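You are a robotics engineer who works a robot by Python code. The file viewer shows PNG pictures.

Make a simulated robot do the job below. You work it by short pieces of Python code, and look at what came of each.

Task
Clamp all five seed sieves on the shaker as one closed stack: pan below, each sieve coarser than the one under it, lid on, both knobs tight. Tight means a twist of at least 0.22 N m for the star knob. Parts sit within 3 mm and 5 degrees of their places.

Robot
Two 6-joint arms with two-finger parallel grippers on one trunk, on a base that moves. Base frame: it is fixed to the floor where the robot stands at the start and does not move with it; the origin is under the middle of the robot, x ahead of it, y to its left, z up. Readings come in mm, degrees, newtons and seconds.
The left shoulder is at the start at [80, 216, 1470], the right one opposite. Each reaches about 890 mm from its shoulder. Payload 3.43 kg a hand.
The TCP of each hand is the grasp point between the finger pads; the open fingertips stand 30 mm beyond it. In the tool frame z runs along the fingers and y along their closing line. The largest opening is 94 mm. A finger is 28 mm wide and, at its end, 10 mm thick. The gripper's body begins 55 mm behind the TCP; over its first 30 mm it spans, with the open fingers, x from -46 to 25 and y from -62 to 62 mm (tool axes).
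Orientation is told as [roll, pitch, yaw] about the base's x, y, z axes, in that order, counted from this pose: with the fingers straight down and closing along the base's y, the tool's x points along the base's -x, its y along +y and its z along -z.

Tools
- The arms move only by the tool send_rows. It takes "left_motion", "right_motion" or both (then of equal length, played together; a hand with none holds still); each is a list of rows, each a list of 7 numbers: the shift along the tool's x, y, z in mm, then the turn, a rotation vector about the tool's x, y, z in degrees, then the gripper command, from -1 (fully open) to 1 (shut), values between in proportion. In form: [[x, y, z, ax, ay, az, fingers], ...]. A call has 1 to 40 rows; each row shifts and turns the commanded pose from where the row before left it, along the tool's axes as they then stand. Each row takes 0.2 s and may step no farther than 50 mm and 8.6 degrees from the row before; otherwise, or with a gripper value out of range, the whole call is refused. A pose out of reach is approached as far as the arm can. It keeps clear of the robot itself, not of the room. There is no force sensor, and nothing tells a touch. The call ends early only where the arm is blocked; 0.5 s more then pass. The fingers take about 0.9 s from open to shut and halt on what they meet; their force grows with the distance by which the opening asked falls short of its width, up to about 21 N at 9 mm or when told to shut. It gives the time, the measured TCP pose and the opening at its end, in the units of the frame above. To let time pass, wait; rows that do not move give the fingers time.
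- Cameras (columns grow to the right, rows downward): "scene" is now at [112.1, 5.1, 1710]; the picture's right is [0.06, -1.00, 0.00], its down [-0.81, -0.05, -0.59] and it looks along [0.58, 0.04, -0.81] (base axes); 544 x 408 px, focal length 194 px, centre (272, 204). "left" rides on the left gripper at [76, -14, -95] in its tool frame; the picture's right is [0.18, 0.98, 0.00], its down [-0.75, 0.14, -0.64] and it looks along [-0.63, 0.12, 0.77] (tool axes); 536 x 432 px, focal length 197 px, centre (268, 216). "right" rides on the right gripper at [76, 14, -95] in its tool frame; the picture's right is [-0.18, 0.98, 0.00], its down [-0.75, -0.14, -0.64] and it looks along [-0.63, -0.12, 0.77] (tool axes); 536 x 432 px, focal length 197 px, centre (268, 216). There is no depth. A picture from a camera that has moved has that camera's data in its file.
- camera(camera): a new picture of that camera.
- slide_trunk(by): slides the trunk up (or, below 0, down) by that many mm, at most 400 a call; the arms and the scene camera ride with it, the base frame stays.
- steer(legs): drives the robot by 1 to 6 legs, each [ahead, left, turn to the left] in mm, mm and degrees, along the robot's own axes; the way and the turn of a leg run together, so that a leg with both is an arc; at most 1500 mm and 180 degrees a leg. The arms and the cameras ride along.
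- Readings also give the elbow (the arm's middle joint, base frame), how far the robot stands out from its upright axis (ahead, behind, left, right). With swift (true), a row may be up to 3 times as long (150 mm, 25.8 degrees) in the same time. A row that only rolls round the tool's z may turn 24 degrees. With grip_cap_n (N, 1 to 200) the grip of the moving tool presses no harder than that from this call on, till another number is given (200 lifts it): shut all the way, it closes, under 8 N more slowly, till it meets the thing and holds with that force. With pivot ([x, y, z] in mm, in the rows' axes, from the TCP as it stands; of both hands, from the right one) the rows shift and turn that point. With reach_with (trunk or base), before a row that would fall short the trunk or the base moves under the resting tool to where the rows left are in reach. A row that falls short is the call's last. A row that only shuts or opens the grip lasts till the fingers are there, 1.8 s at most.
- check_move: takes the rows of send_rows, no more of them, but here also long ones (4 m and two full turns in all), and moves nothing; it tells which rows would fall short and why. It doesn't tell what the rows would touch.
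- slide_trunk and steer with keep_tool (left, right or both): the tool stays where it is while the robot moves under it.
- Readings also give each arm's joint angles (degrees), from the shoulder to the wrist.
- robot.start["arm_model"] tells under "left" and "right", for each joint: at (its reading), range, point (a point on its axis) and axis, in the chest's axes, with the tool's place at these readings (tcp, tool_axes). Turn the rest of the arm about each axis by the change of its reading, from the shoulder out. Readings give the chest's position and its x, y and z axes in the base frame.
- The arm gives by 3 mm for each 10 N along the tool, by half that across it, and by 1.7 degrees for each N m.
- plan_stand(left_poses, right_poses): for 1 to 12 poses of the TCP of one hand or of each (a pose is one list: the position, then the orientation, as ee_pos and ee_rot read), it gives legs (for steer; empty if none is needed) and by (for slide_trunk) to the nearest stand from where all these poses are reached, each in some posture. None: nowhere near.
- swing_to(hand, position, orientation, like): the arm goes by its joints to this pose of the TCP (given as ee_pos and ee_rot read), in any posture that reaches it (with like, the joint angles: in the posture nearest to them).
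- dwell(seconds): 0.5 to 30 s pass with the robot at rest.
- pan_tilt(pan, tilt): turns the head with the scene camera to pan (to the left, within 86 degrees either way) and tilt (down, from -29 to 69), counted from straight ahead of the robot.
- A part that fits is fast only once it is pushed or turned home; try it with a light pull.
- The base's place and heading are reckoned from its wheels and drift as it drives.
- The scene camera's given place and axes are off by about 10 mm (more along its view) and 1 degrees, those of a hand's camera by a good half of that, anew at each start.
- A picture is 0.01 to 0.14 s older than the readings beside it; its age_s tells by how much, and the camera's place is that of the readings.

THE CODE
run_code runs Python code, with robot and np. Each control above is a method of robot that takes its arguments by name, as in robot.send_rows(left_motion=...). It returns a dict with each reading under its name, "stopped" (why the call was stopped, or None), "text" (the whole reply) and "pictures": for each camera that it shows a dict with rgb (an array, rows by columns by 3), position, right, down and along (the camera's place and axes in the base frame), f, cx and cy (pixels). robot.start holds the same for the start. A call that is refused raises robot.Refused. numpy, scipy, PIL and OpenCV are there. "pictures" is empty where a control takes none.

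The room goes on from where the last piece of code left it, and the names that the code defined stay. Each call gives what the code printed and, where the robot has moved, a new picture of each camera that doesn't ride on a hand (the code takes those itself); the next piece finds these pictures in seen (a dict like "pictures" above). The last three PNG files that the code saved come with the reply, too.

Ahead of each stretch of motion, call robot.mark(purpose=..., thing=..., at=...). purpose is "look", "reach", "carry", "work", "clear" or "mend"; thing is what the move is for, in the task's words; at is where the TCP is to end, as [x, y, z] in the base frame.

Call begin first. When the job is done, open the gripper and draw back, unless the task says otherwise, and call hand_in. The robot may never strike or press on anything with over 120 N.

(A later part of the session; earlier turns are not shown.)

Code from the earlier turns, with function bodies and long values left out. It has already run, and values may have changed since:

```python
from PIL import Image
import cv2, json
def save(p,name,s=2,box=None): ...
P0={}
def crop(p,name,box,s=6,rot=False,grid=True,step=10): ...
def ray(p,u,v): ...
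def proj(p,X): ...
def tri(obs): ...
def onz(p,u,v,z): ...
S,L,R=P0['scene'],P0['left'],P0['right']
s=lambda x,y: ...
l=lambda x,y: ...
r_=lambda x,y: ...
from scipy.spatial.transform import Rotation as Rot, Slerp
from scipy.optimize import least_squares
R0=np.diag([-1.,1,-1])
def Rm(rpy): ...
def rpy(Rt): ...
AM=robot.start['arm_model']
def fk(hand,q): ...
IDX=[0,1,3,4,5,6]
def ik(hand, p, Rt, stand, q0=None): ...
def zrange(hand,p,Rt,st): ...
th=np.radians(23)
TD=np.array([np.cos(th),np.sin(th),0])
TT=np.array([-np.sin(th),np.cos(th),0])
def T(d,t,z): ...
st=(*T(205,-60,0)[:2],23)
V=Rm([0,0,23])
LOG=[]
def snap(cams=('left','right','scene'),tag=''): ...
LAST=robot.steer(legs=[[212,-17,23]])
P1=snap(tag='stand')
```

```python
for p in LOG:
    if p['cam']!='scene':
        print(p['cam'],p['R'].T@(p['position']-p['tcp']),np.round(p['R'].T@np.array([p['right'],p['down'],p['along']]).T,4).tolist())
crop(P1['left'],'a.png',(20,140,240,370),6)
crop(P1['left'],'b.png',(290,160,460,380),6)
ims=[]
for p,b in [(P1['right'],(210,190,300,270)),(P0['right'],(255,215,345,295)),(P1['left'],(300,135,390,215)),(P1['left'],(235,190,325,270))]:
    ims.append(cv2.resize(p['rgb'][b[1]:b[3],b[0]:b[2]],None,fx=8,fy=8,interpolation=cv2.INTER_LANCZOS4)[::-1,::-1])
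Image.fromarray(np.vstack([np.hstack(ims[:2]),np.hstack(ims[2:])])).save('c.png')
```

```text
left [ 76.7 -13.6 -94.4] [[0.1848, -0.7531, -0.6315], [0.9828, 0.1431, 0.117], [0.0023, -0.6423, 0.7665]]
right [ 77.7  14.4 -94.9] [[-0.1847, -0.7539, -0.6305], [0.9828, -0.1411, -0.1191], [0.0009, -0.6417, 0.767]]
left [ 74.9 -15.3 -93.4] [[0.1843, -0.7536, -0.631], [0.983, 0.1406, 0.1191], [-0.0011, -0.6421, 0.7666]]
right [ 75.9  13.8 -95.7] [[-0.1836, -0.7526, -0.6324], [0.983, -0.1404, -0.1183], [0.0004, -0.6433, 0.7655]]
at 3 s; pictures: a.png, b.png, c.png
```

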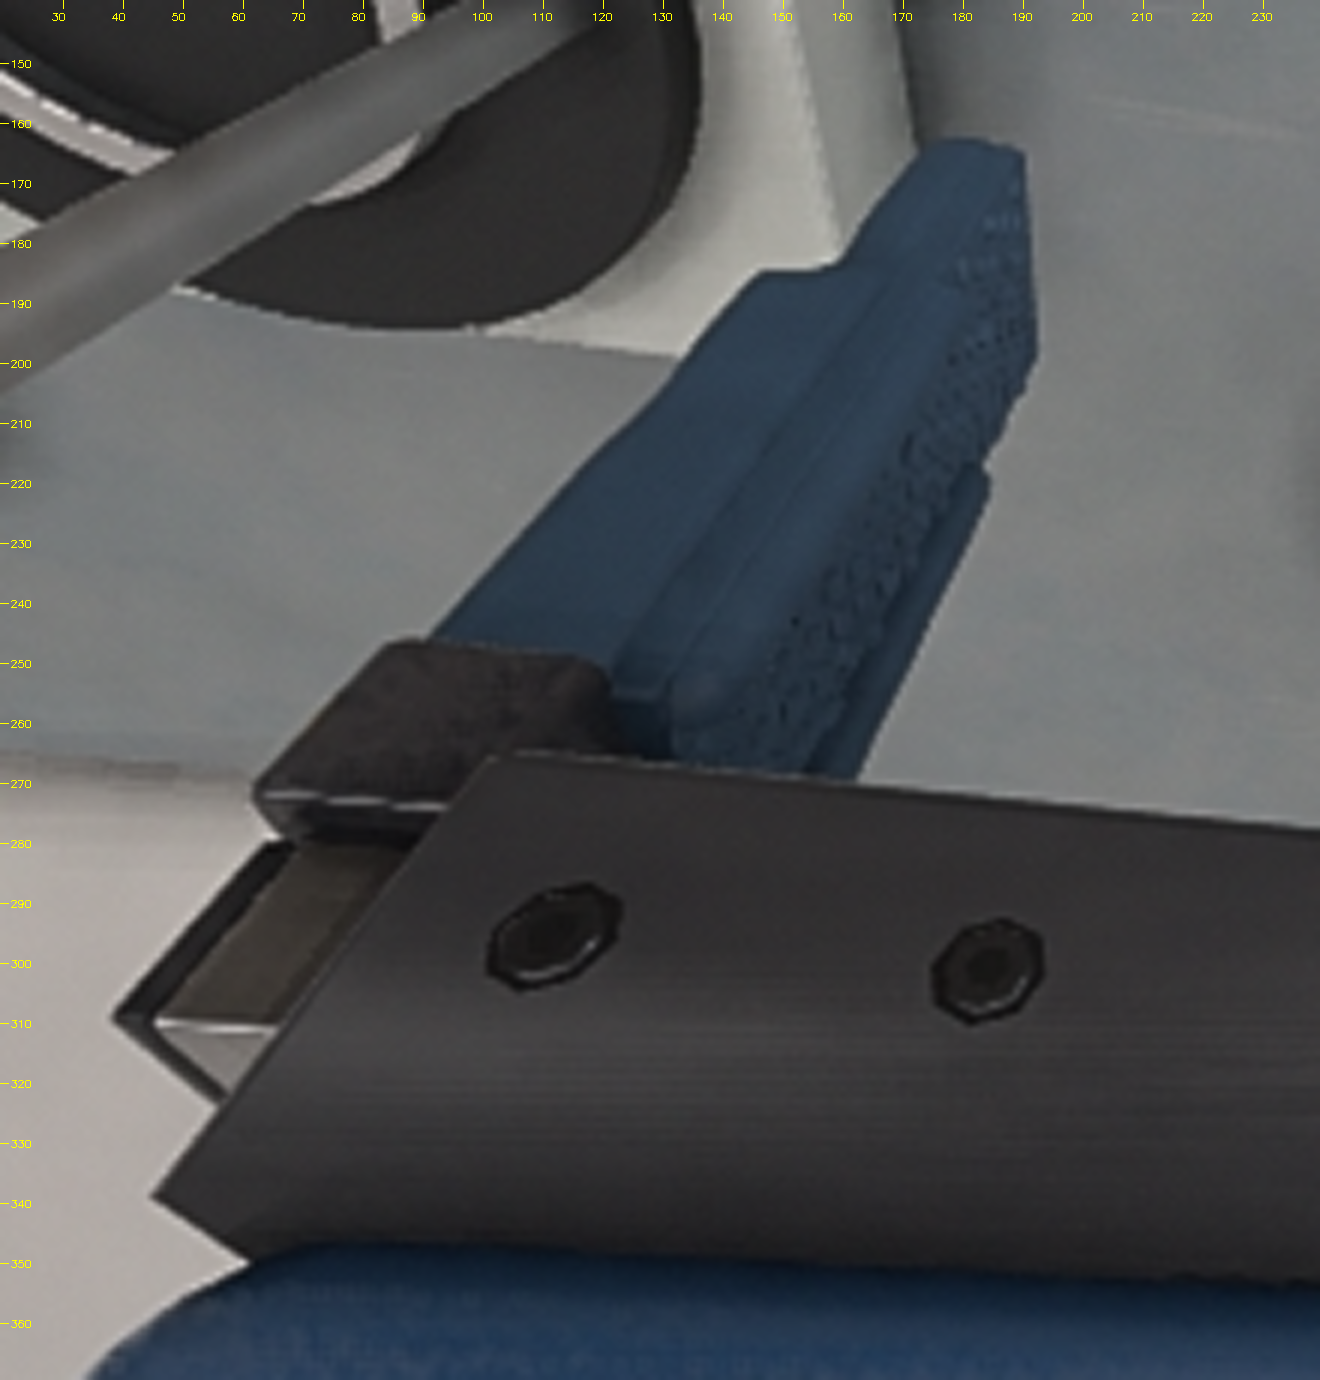

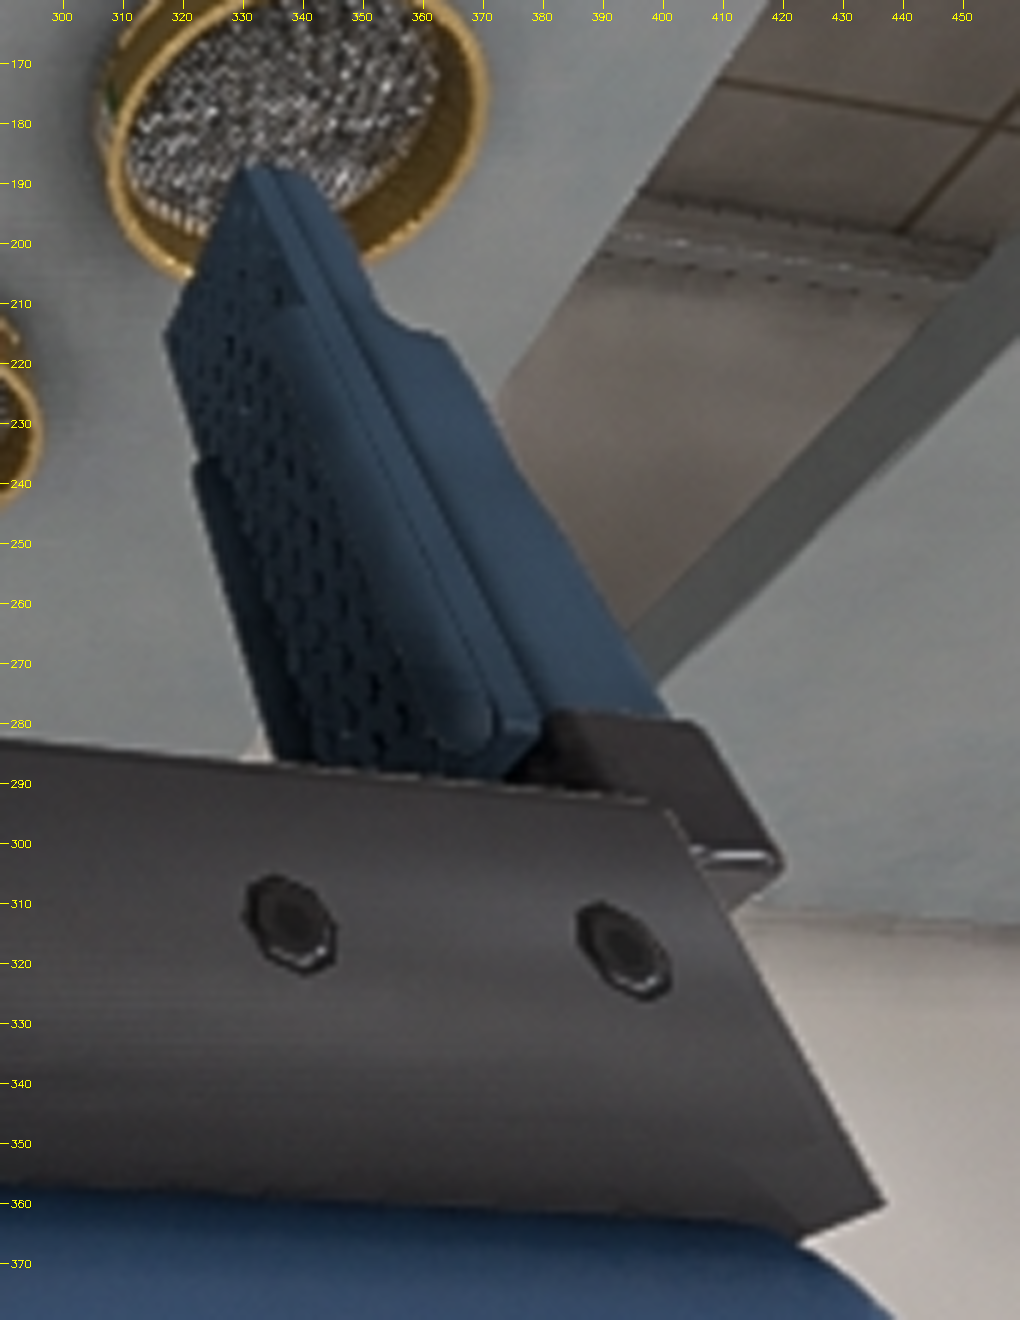

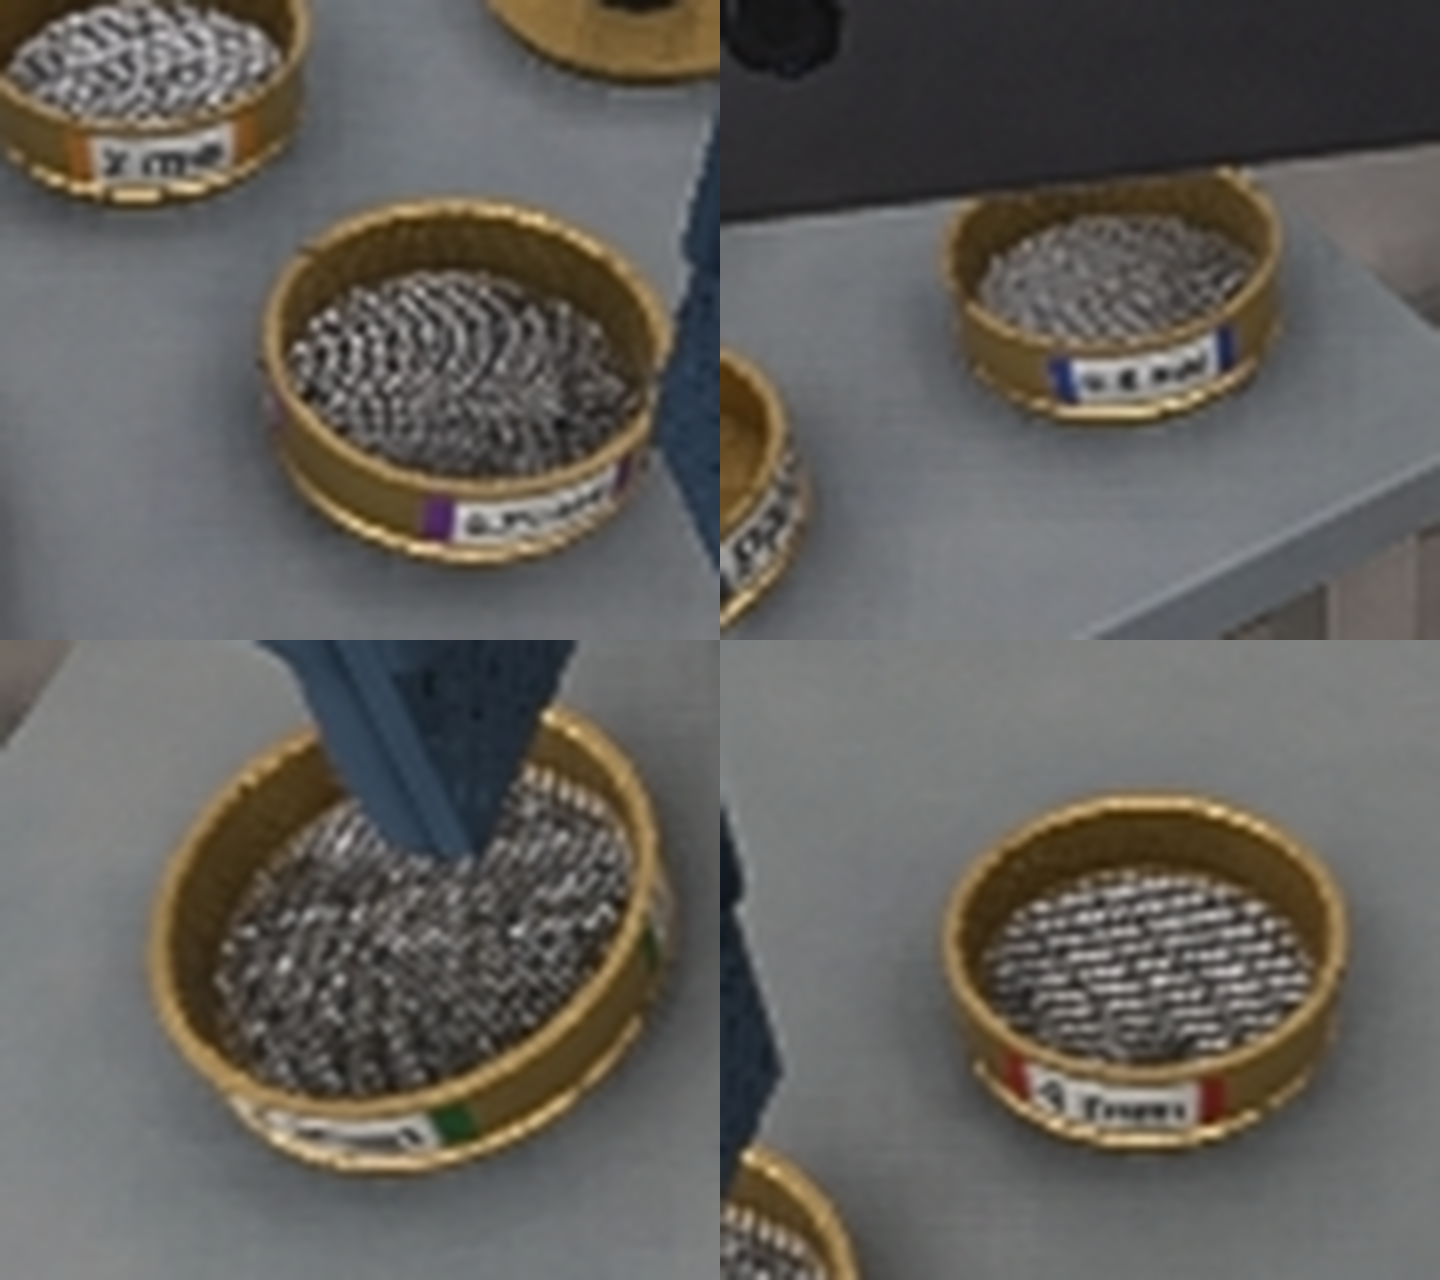

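```python
crop(P1['right'],'a.png',(76,160,246,380),6)
crop(P1['right'],'b.png',(296,140,516,370),6)
crop(P1['right'],'c.png',(270,20,536,250),5)
```

```text
at 3 s; pictures: a.png, b.png, c.png
```

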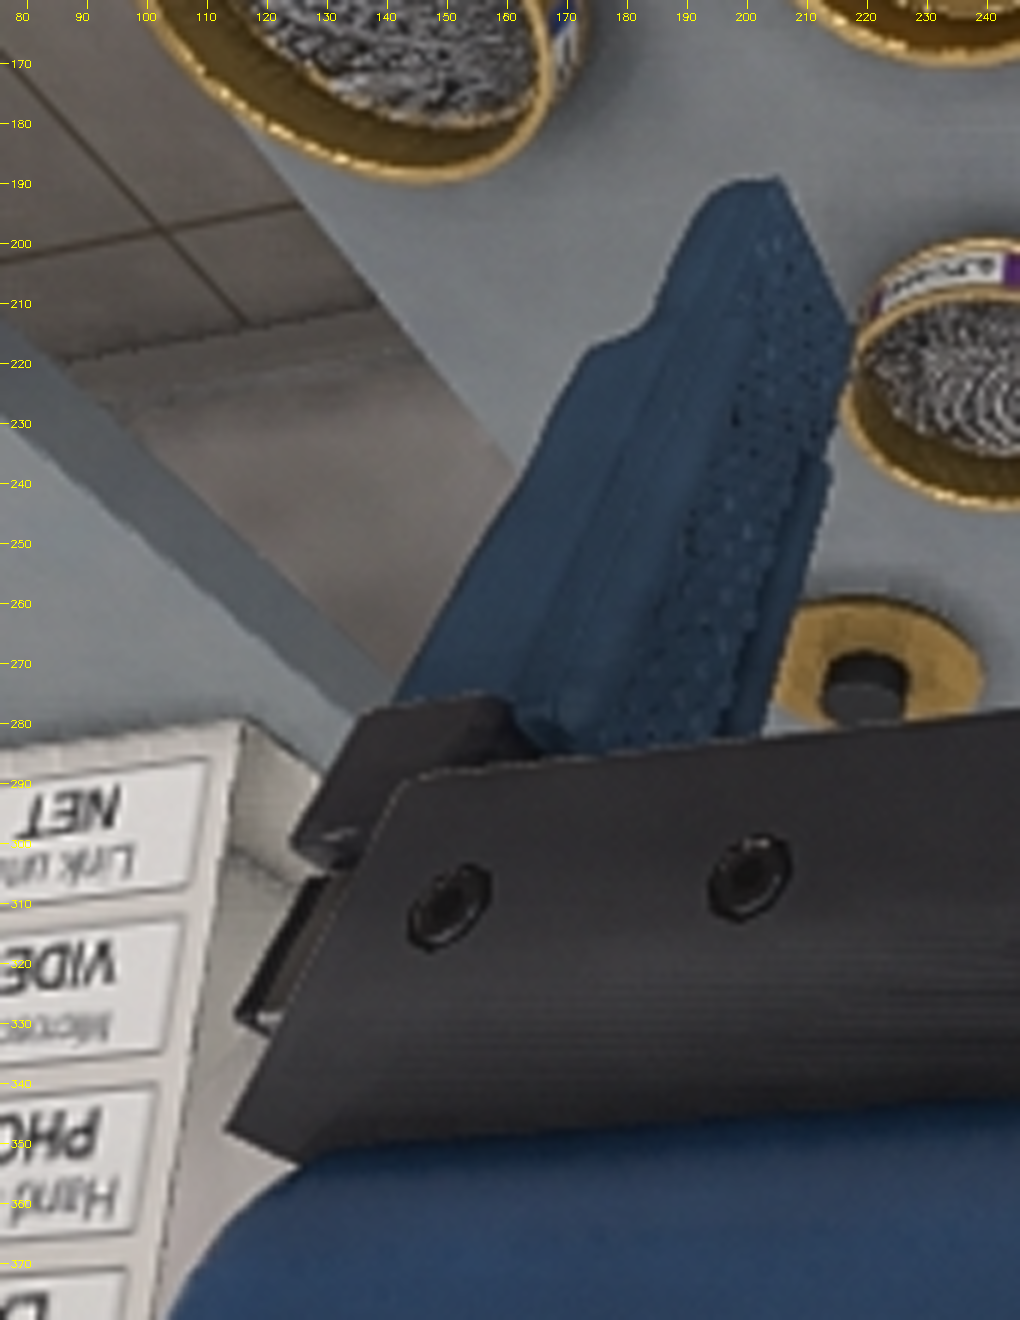

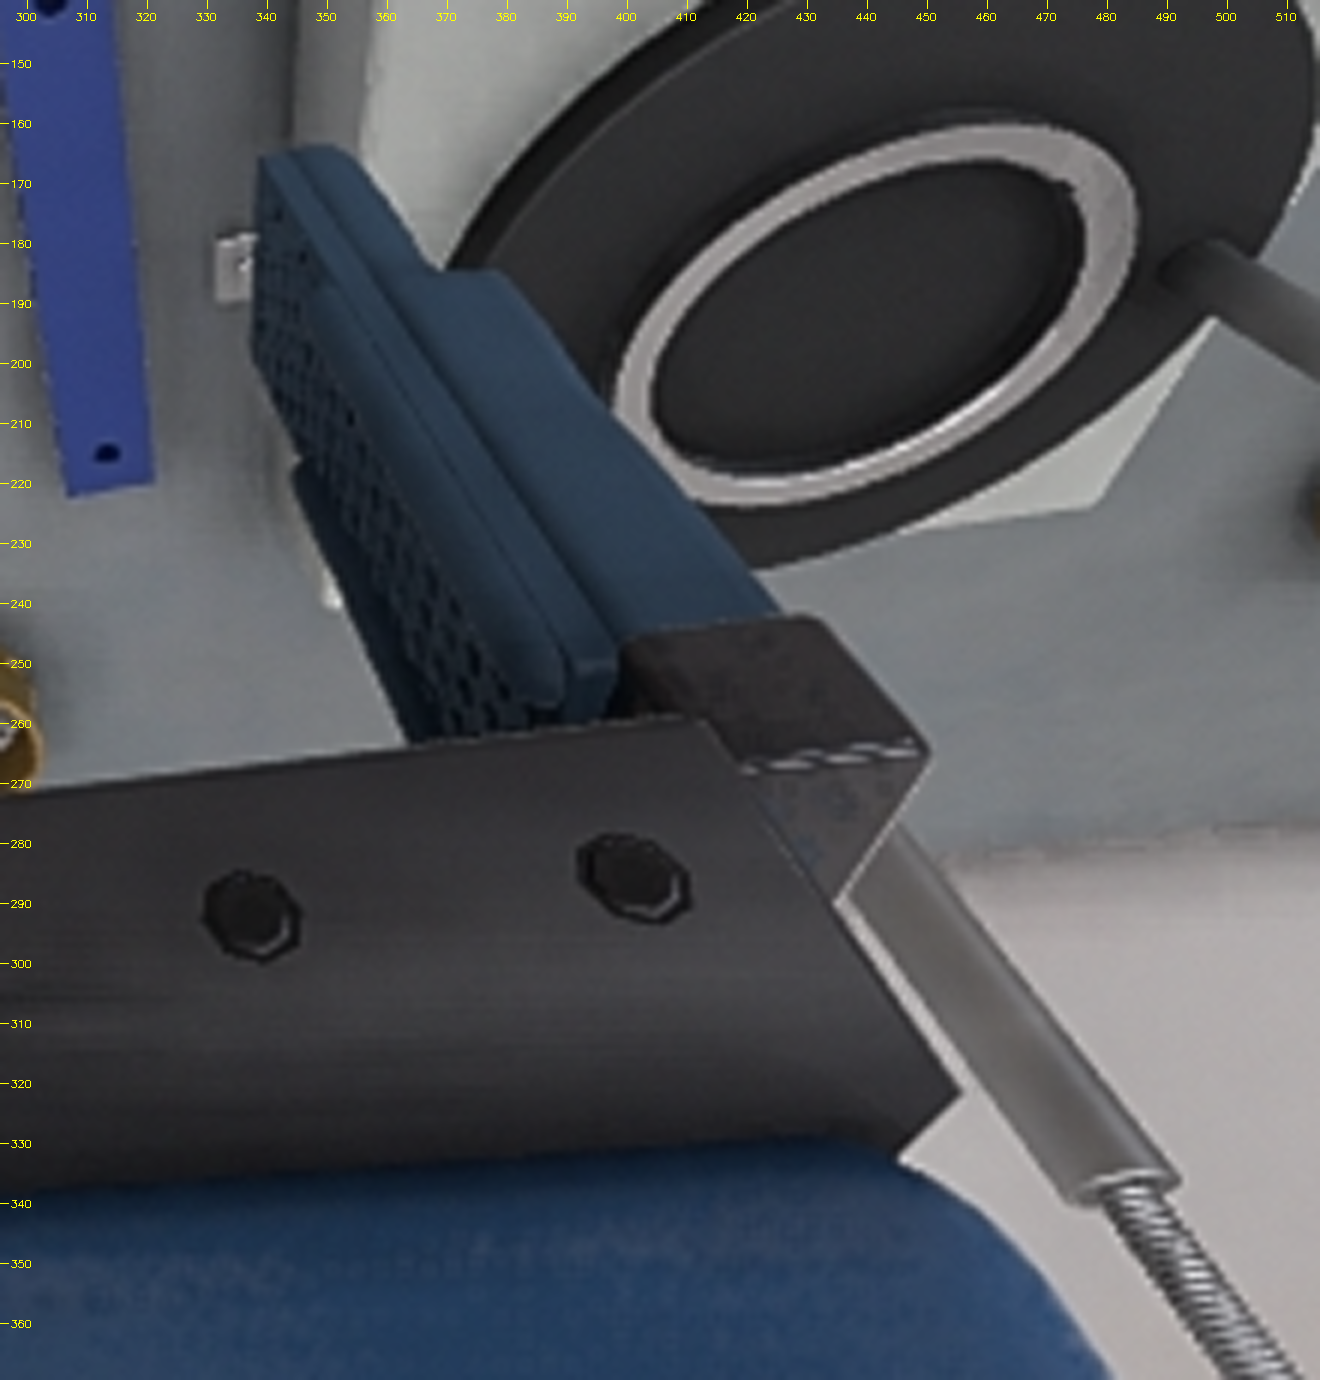

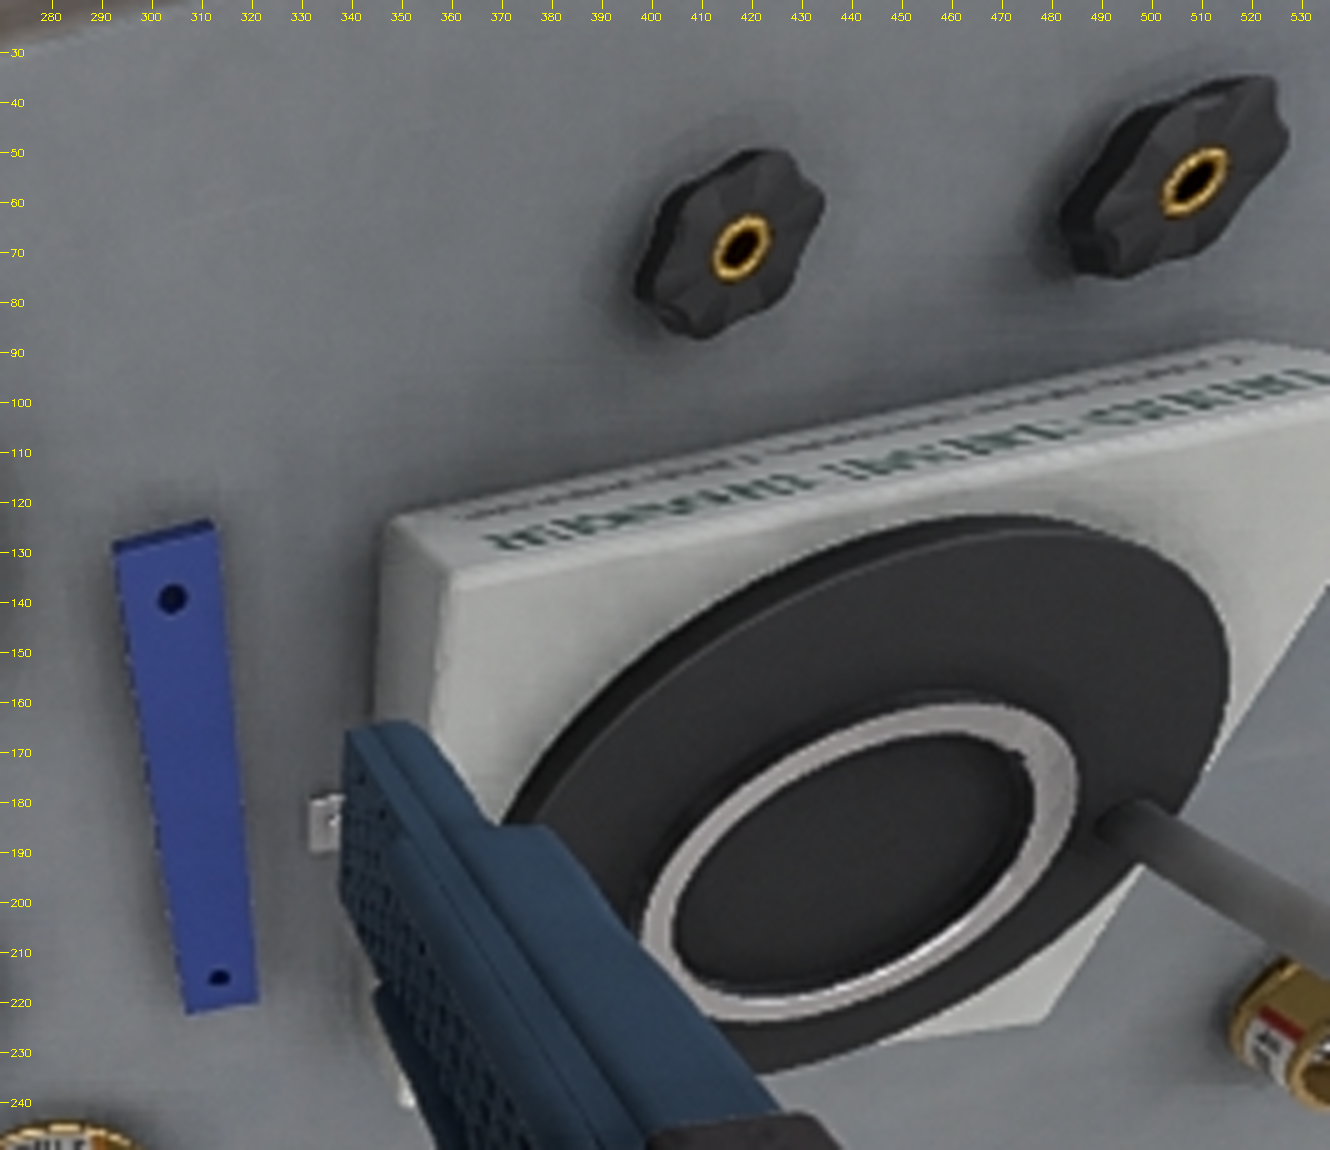

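```python
def c6(off,X,Y,s=6): return (off[0]+X/s-0.5,off[1]+Y/s-0.5)
GO=[] # cam,name,sign,u,v,sigma
for cam,off,sg,d in [('left',(20,140),-1,dict(pl=(487,755),pu=(151,1196),s1=(555,936),s2=(988,971),tn=(1025,151),tf=(1039,355),cc=(253,797))),
                     ('left',(290,160),1,dict(pl=(661,803),pu=(887,1203),s1=(623,950),s2=(290,924),tn=(245,167),tf=(164,336),cc=(784,860))),
                     ('right',(76,160),-1,dict(pl=(407,778),pu=(225,1129),s1=(450,906),s2=(750,877),tn=(779,175),tf=(854,328),cc=(290,845))),
                     ('right',(296,140),1,dict(pl=(703,716),pu=(963,1094),s1=(635,878),s2=(252,916),tn=(259,156),tf=(252,352),cc=(932,749)))]:
    for k,(X,Y) in d.items(): GO.append((cam,k,sg,*c6(off,X,Y),0.6))
def refine(p,u,v,mode,r=5):
    im=p['rgb'].astype(float)
    for it in range(4):
        x0,y0=int(round(u))-r-1,int(round(v))-r-1
        x0=max(x0,0);y0=max(y0,0)
        pa=im[y0:y0+2*r+3,x0:x0+2*r+3]
        yy,xx=np.mgrid[y0:y0+pa.shape[0],x0:x0+pa.shape[1]]
        m=np.clip(r+0.5-np.hypot(xx-u,yy-v),0,1)
        if mode=='brass':
            w=np.clip(pa[...,0]-pa[...,2]-8,0,None); w=np.clip(w/ (0.6*w.max()),0,1)
        elif mode=='hole':
            b=pa[...,2];hi=np.percentile(b[m>0],75);lo=b[m>0].min();w=np.clip((hi-b)/(hi-lo)*1.3-0.15,0,1)
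        w=w*m;u,v=(w*xx).sum()/w.sum(),(w*yy).sum()/w.sum()
    return u,v
PO=[] # picid,name,u,v,sigma
def addp(p,name,u,v,mode=None,r=5,sg=0.4):
    if mode: u,v=refine(p,u,v,mode,r)
    PO[:]=[o for o in PO if not(o[0]==p['id'] and o[1]==name)]
    PO.append((p['id'],name,u,v,sg))
L1,R1,S1=P1['left'],P1['right'],P1['scene']
rot3=lambda X,Y:(536-X/3-0.5,300-Y/3-0.5)
addp(L,'knR',*l(439,331)[1:],'brass',7);addp(L,'knL',*l(613,302)[1:],'brass',7);addp(R,'knR',*r_(1264,401)[1:],'brass',7)
addp(R1,'knR',*c6((270,20),742,248,5),'brass',9);addp(R1,'knL',*c6((270,20),1195,181,5),'brass',11)
addp(L,'bh1',*l(304,462)[1:],'hole',4);addp(R,'bh1',*r_(1031,548)[1:],'hole',4)
addp(R1,'bh1',*c6((270,20),172,598,5),'hole',5);addp(R1,'bh2',*c6((270,20),219,977,5),'hole',4)
addp(S,'knR',238.8,237.8,'brass',2);addp(S,'knL',218,242.8,'brass',2)
addp(S1,'knR',270.4,271.2,'brass',2);addp(S1,'knL',248.2,268,'brass',2)
addp(S,'bh2',253,198.7,sg=.5);addp(S,'bh1',262,220.3,sg=.5);addp(S1,'bh2',*c6((140,130),799,508,5),sg=.5);addp(S1,'bh1',*c6((140,130),811,655,5),sg=.5)
addp(L,'tabL',*l(753,483)[1:],sg=.7);addp(L1,'tabL',*rot3(1087,512),sg=.7)
addp(R,'tabR',*r_(1106,580)[1:],sg=.7);addp(R1,'tabR',*c6((296,140),246,262),sg=.8)
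# table corners
addp(R,'cFR',*r_(611,603)[1:],sg=.7);addp(R1,'cFR',*rot3(1465,615),sg=.7);addp(S1,'cFR',*c6((140,130),1226,836,5),sg=.7)
addp(S,'cFL',*s(42,775)[1:],sg=.7);addp(S1,'cFL',*c6((140,130),28,763,5),sg=.7)
addp(S,'cBR',*s(882,55)[1:],sg=.7);addp(S1,'cBR',*c6((140,130),1076,267,5),sg=.7)
addp(S,'cBL',*s(103,243)[1:],sg=.7);addp(S1,'cBL',*c6((140,130),251,241,5),sg=.7);addp(L,'cBL',*l(1137,707)[1:],sg=1)
addp(S,'rodR',230,176.3,sg=.7);addp(S1,'rodR',*c6((140,130),713,399,5),sg=.7)
addp(S,'rodL',193.2,186,sg=.7);addp(S1,'rodL',*c6((140,130),510,390,5),sg=.7)
def patches(items,name,r=12,s=8,cols=7):
    ims=[]
    for p,nm,u,v in items:
        M=np.array([[s,0,(r-u)*s],[0,s,(r-v)*s]],float)
        im=cv2.warpAffine(p['rgb'],M,(2*r*s,2*r*s),flags=cv2.INTER_CUBIC)
        c=r*s;cv2.drawMarker(im,(c,c),(255,0,0),cv2.MARKER_CROSS,14,1);cv2.putText(im,f"{p['id']} {nm}",(2,12),0,.45,(0,255,0),1);ims.append(im)
    while len(ims)%cols: ims.append(np.zeros_like(ims[0]))
    Image.fromarray(np.vstack([np.hstack(ims[i:i+cols]) for i in range(0,len(ims),cols)])).save(name)
patches([(LOG[o[0]],o[1],o[2],o[3]) for o in PO],'a.png')
crop(R1,'b.png',(440,310,536,432),8)
crop(L1,'c.png',(0,100,140,260),7)
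```

```text
at 3 s; pictures: a.png, b.png, c.png
```

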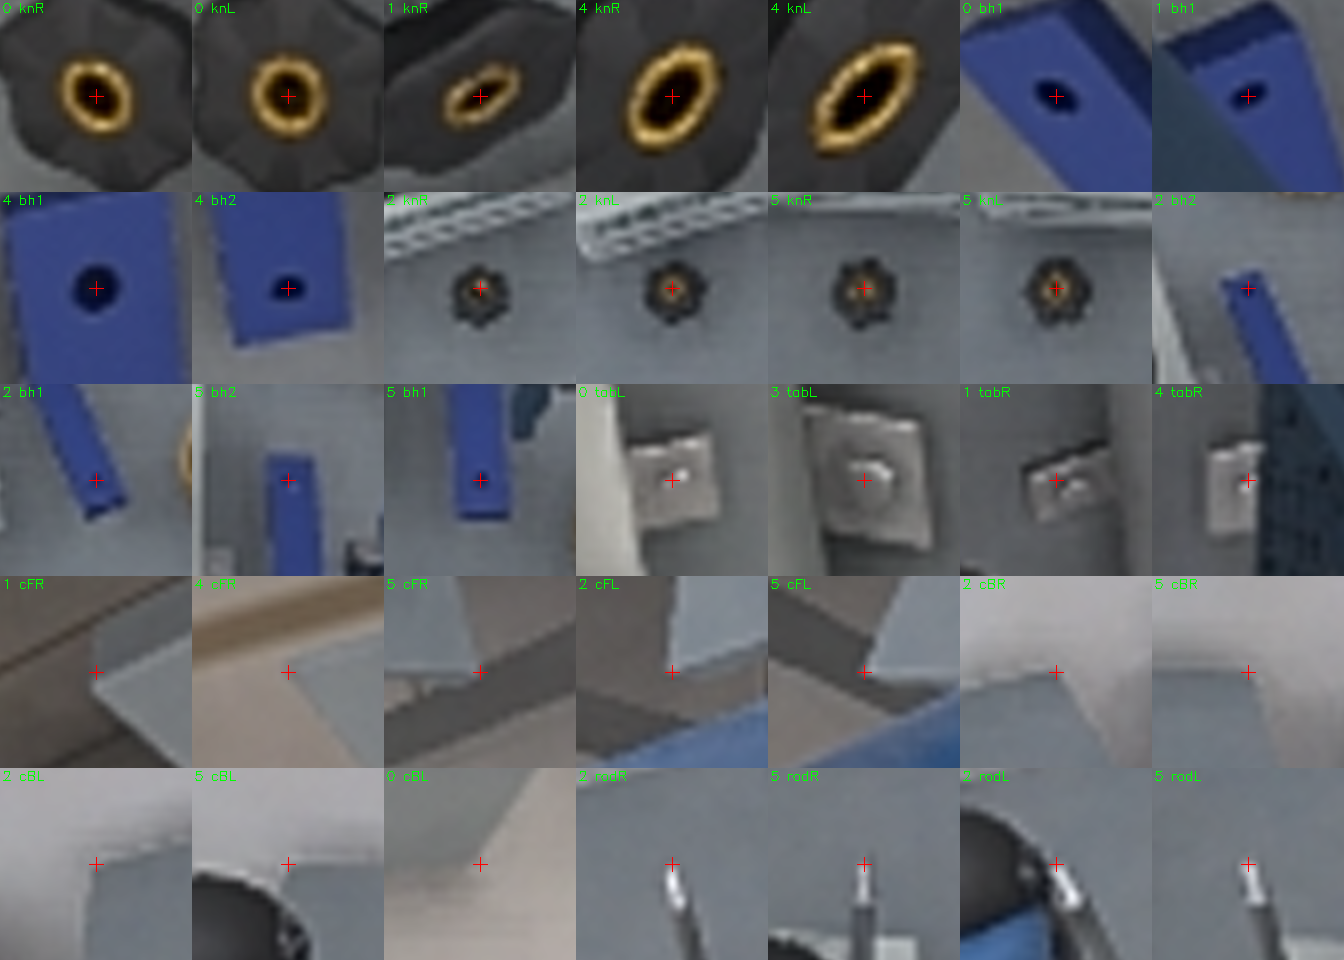

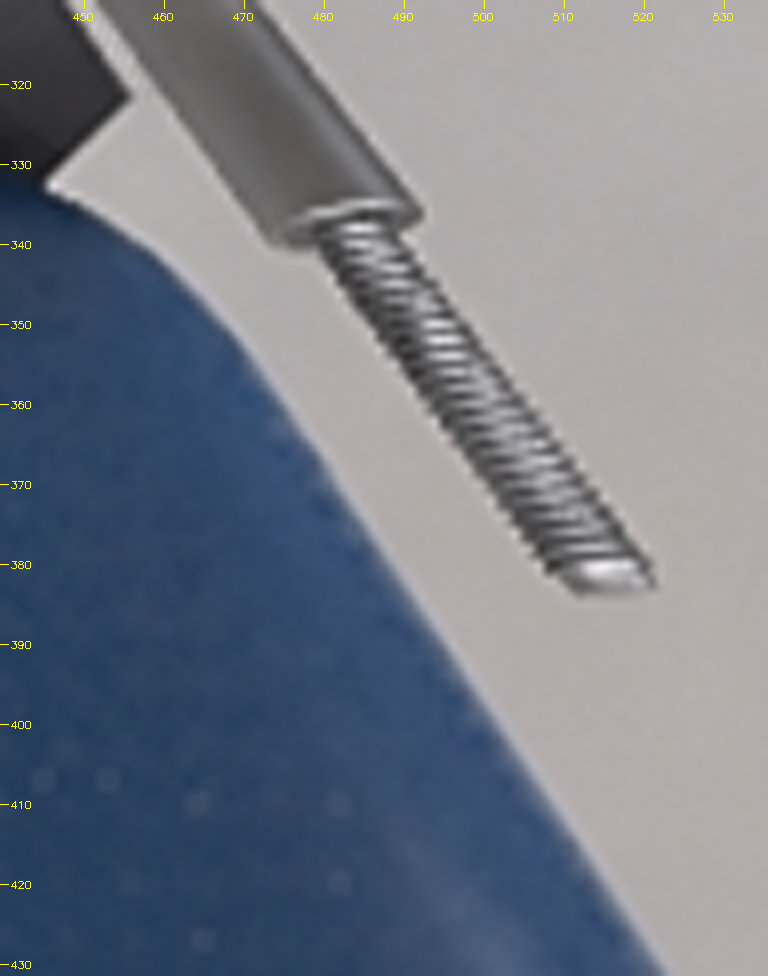

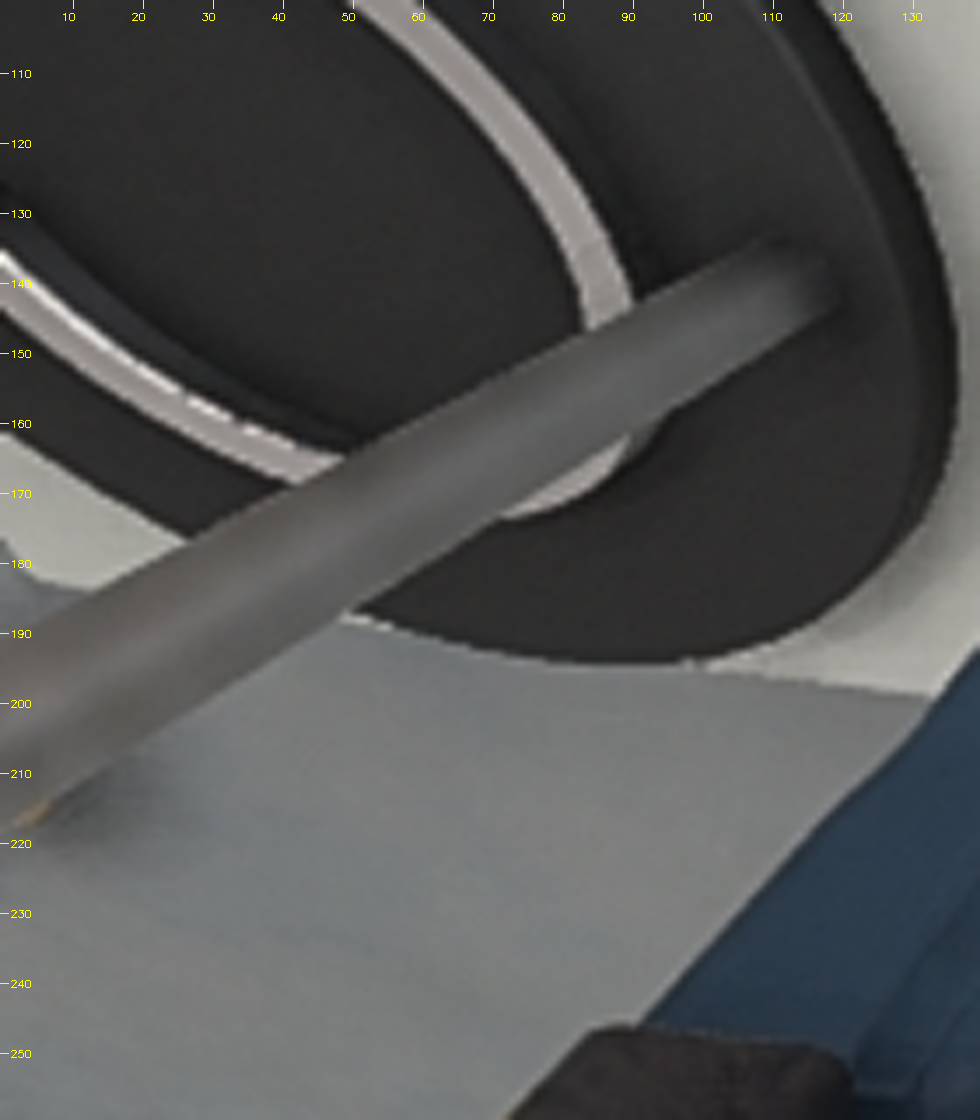

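```python
addp(R,'cFR',*(np.array(r_(611,603)[1:])+[-0.6,1.7]),sg=.8)
addp(R1,'rodR',516,382.2,sg=.7);addp(R1,'shR',483.2,337.6,sg=.7)
addp(S1,'shR',282,214.2,sg=.8);addp(S,'shR',231,181.7,sg=.8)
def mount(cam):
    sg=1 if cam=='left' else -1
    a=np.radians(10.64)*sg;el=np.radians(39.93)
    h=np.array([-np.cos(a),np.sin(a),0]);right=np.array([np.sin(a),np.cos(a),0]);al=h*np.sin(el)+np.array([0,0,1])*np.cos(el)
    return np.array([76.3,-14.3*sg,-94.7]),np.array([right,np.cross(al,right),al]).T
print(mount('left')[1].round(4).tolist())
def camR(p):
    M=np.array([p['right'],p['down'],p['along']],float).T;U,_,Vt=np.linalg.svd(M);return U@Vt
def toolpose(p):
    t,M=mount(p['cam']);Rt=camR(p)@M.T;return np.array(p['position'])-Rt@t,Rt
for p in LOG:
    if p['cam']!='scene': a,b=toolpose(p);print(p['cam'],a,np.round(rpy(b),2).tolist())
PAR={} # name -> [value, prior, sigma]
def par(n,v,sg=1e3,prior=None):
    v=np.atleast_1d(np.array(v,float));PAR[n]=[v.copy(),v.copy() if prior is None else np.atleast_1d(np.array(prior,float)),np.broadcast_to(np.array(sg,float),v.shape).copy()]
for c in ['left','right']: par('m_'+c,np.zeros(8),[4,4,4,.5,.5,.5,.3,.3])
par('m_scene',np.zeros(8),[7,7,12,1,1,1,.3,.3])
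par('odo0',np.zeros(3),[5,5,.6])
for k,v,sg in [('pl',[25,50,-55],[3,20,3]),('pu',[25,50,-75],[3,20,20]),('s1',[25,40,-62],[4,20,20]),('s2',[25,20,-62],[4,20,20]),('tn',[12,47,30],[3,.5,1]),('tf',[-12,47,30],[3,.5,1]),('cc',[10,62,-50],[20,2,20])]: par('g_'+k,v,sg)
def vals(): return {k:v[0] for k,v in PAR.items()}
def campose(p,V):
    m=V['m_'+p['cam']];Rc=p.setdefault('Rc',camR(p));pos=np.array(p['position'],float)+Rc@m[:3];Rc=Rc@Rot.from_rotvec(np.radians(m[3:6])).as_matrix()
    k='pic%d'%p['id']
    if k in V:
        e=V[k];pos=pos+e[:3];Rc=Rot.from_rotvec(np.radians(e[3:])).as_matrix()@Rc
    if p['tag']=='start':
        o=V['odo0'];Q=Rot.from_euler('z',o[2],degrees=True).as_matrix();pos=Q@pos+[o[0],o[1],0];Rc=Q@Rc
    return pos,Rc,p['f']*(1+m[6]/100),m[7]/100,p['cx']-.5,p['cy']-.5
def camtool(cam,V):
    t,M=mount(cam);m=V['m_'+cam];return t+M@m[:3],M@Rot.from_rotvec(np.radians(m[3:6])).as_matrix(),197*(1+m[6]/100),m[7]/100,267.5,215.5
def pj(C,X):
    pos,Rc,f,k,cx,cy=C;Y=(np.atleast_2d(X)-pos)@Rc;n=Y[:,:2]/Y[:,2:];n=n*(1+k*(n**2).sum(1,keepdims=True));return n*f+[cx,cy]
def rays(C,uv):
    pos,Rc,f,k,cx,cy=C;d=(np.atleast_2d(uv)-[cx,cy])/f;n=d.copy()
    for i in range(4): n=d/(1+k*(n**2).sum(1,keepdims=True))
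    D=np.c_[n,np.ones(len(n))]@Rc.T;return D/np.linalg.norm(D,axis=1,keepdims=True)
def back(p,u,v,z,V=None):
    C=campose(p,V or vals());d=rays(C,[u,v])[0];return C[0]+d*(z-C[0][2])/d[2]
for n in set(o[1] for o in PO):
    ob=[(LOG[o[0]],o[2],o[3]) for o in PO if o[1]==n];par('p_'+n,tri(ob)[0])
CO=[] # picid, circle fn name, uv, sigma
CIRC={} # name -> fn(V)->(centre, radius, tube)
def circres(C,uv,c,r,nrm=None):
    # signed distance (px) of rays to the circle, positive outside
    D=rays(C,uv);o=C[0];n=np.array([0,0,1.]) if nrm is None else nrm
    X=o+D*(((c-o)@n)/(D@n))[:,None];e=X-c;sg=np.sign(np.linalg.norm(e,axis=1)-r)
    e/=np.linalg.norm(e,axis=1,keepdims=True)
    for i in range(3):
        q=c+r*e-o;t=np.cross(n,e);qp=q-D*(q*D).sum(1,keepdims=True);tp=t-D*(t*D).sum(1,keepdims=True)
        st=np.clip(-(qp*tp).sum(1)/(tp*tp).sum(1)/r,-.2,.2);e=e+t*st[:,None];e/=np.linalg.norm(e,axis=1,keepdims=True)
    q=c+r*e-o;L_=(q*D).sum(1);dist=np.linalg.norm(q-D*L_[:,None],axis=1)
    return sg*dist,L_
EXTRA={}
EXTRA['table']=lambda V:np.array([V['p_'+k][2]-V['tz'][0] for k in ['cFR','cFL','cBR','cBL']])/0.3
EXTRA['eq']=lambda V:np.array([V['p_knR'][2]-V['p_knL'][2],V['p_bh1'][2]-V['p_bh2'][2],V['p_rodR'][2]-V['p_rodL'][2],V['p_tabR'][2]-V['p_tabL'][2],*(V['p_rodR'][:2]-V['p_shR'][:2]),
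     np.linalg.norm(V['p_bh1']-V['p_bh2'])-np.linalg.norm(V['p_rodR']-V['p_rodL']),V['g_tn'][0]+V['g_tf'][0],V['g_tn'][2]-V['g_tf'][2],V['g_s1'][0]-V['g_s2'][0],V['g_s1'][2]-V['g_s2'][2],V['g_pl'][0]-V['g_pu'][0],V['g_pl'][1]-V['g_pu'][1]])/0.3
par('tz',[770])
def resid(V,detail=False):
    out={};Cs={}
    def C(i):
        if i not in Cs: Cs[i]=campose(LOG[i],V)
        return Cs[i]
    CT={c:camtool(c,V) for c in ['left','right']}
    for c,k,sg,u,v,s_ in GO: out[('g',c,k,sg)]=(pj(CT[c],V['g_'+k]*[1,sg,1])[0]-[u,v])/s_
    for i,n,u,v,s_ in PO: out[('p',i,n)]=(pj(C(i),V['p_'+n])[0]-[u,v])/s_
    for i,n,uv,s_ in CO:
        c,r,tb=CIRC[n](V);d,L_=circres(C(i),uv,c,r);out[('c',i,n)]=(d-tb)*LOG[i]['f']/L_/s_
    for k,fn in EXTRA.items(): out[('x',k)]=fn(V)
    if detail: return out
    return np.concatenate(list(out.values()))
def BA(free=None,verbose=True):
    names=[k for k in PAR if free is None or free(k)]
    sl={};i=0
    for k in names: sl[k]=slice(i,i+len(PAR[k][0]));i+=len(PAR[k][0])
    x0=np.concatenate([PAR[k][0] for k in names]);pr=np.concatenate([PAR[k][1] for k in names]);sg=np.concatenate([PAR[k][2] for k in names])
    V=vals()
    def f(x):
        W=dict(V);W.update({k:x[sl[k]] for k in names});r=resid(W)
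        r=np.sign(r)*np.sqrt(8*(np.sqrt(1+r*r/4)-1))
        return np.r_[r,(x-pr)/sg]
    o=least_squares(f,x0,method='lm',max_nfev=12*(len(x0)+1),xtol=1e-7,ftol=1e-5)
    sd=np.sqrt(np.diag(np.linalg.pinv(o.jac.T@o.jac)))
    global SD;SD={k:sd[sl[k]] for k in names}
    for k in names: PAR[k][0]=o.x[sl[k]].copy()
    if verbose:
        print('cost',o.cost*2,len(o.fun))
        for k in names: print(k,np.round(PAR[k][0],2).tolist(),'+-',np.round(SD[k],2).tolist())
def bad(t=2):
    for k,v in resid(vals(),True).items():
        if np.sqrt((v**2).mean())>t: print(k,np.round(v,1) if len(v)<15 else np.sqrt((v**2).mean()))
BA();bad(1.5)
```

```text
[[0.1846, -0.7536, -0.6308], [0.9828, 0.1416, 0.1185], [0.0, -0.6419, 0.7668]]
left [529.4 350.9 999.8] [-0.03, 0.05, 0.01]
right [ 433.3 -153.9 1000. ] [-0.05, 0.02, -0.0]
left [565.1 554.  999.9] [0.06, -0.11, 22.68]
right [672.4  50.7 999.7] [-0.04, -0.11, 22.86]
cost 51.56265519088244 239
m_left [5.44, -3.77, 5.21, 0.11, -0.05, 0.53, 0.05, 0.05] +- [0.31, 0.71, 1.11, 0.24, 0.13, 0.09, 0.26, 0.26]
m_right [-3.75, -4.43, -0.81, -0.23, -0.02, 0.34, 0.05, -0.05] +- [0.33, 0.69, 1.16, 0.2, 0.13, 0.08, 0.27, 0.21]
m_scene [6.81, -6.56, 13.75, 0.55, -1.38, -0.23, 0.03, 0.03] +- [4.4, 4.93, 4.43, 0.3, 0.24, 0.19, 0.29, 0.29]
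odo0 [3.9, -1.37, -0.01] +- [1.03, 1.88, 0.16]
g_pl [22.85, 46.65, -54.2] +- [0.91, 0.79, 1.02]
g_pu [22.94, 46.57, -72.87] +- [0.91, 0.79, 0.99]
g_s1 [23.71, 38.75, -63.0] +- [0.99, 0.72, 1.01]
g_s2 [23.72, 21.25, -63.03] +- [1.0, 0.41, 1.02]
g_tn [13.22, 47.24, 29.68] +- [0.28, 0.35, 0.69]
g_tf [-13.2, 47.17, 29.69] +- [0.28, 0.35, 0.69]
g_cc [14.07, 62.05, -52.28] +- [1.06, 1.03, 1.06]
p_tabL [656.62, 444.38, 760.2] +- [1.97, 1.07, 3.0]
p_rodL [672.72, 398.31, 1061.24] +- [3.03, 2.48, 1.37]
p_bh2 [837.3, 182.23, 772.37] +- [1.69, 1.08, 1.83]
p_bh1 [689.29, 110.83, 772.39] +- [1.16, 0.67, 1.8]
p_rodR [738.68, 247.78, 1061.23] +- [1.75, 2.34, 1.33]
p_knL [538.1, 323.26, 779.83] +- [1.06, 0.8, 1.61]
p_tabR [760.34, 202.09, 760.19] +- [2.62, 2.39, 3.0]
p_cFR [709.93, -274.08, 756.68] +- [1.99, 2.55, 3.06]
p_cBR [1329.65, -0.6, 756.68] +- [8.71, 4.31, 3.09]
p_knR [572.93, 222.48, 779.87] +- [1.01, 0.68, 1.59]
p_cFL [266.01, 727.56, 756.68] +- [3.01, 4.59, 3.09]
p_cBL [889.08, 1001.78, 756.69] +- [5.38, 6.43, 3.08]
p_shR [738.63, 247.8, 1031.96] +- [1.75, 2.34, 1.44]
tz [756.68] +- [3.07]
('g', 'right', 'tf', -1) [0.5 2.9]
at 3 s; pictures: none, as the robot has not moved
```

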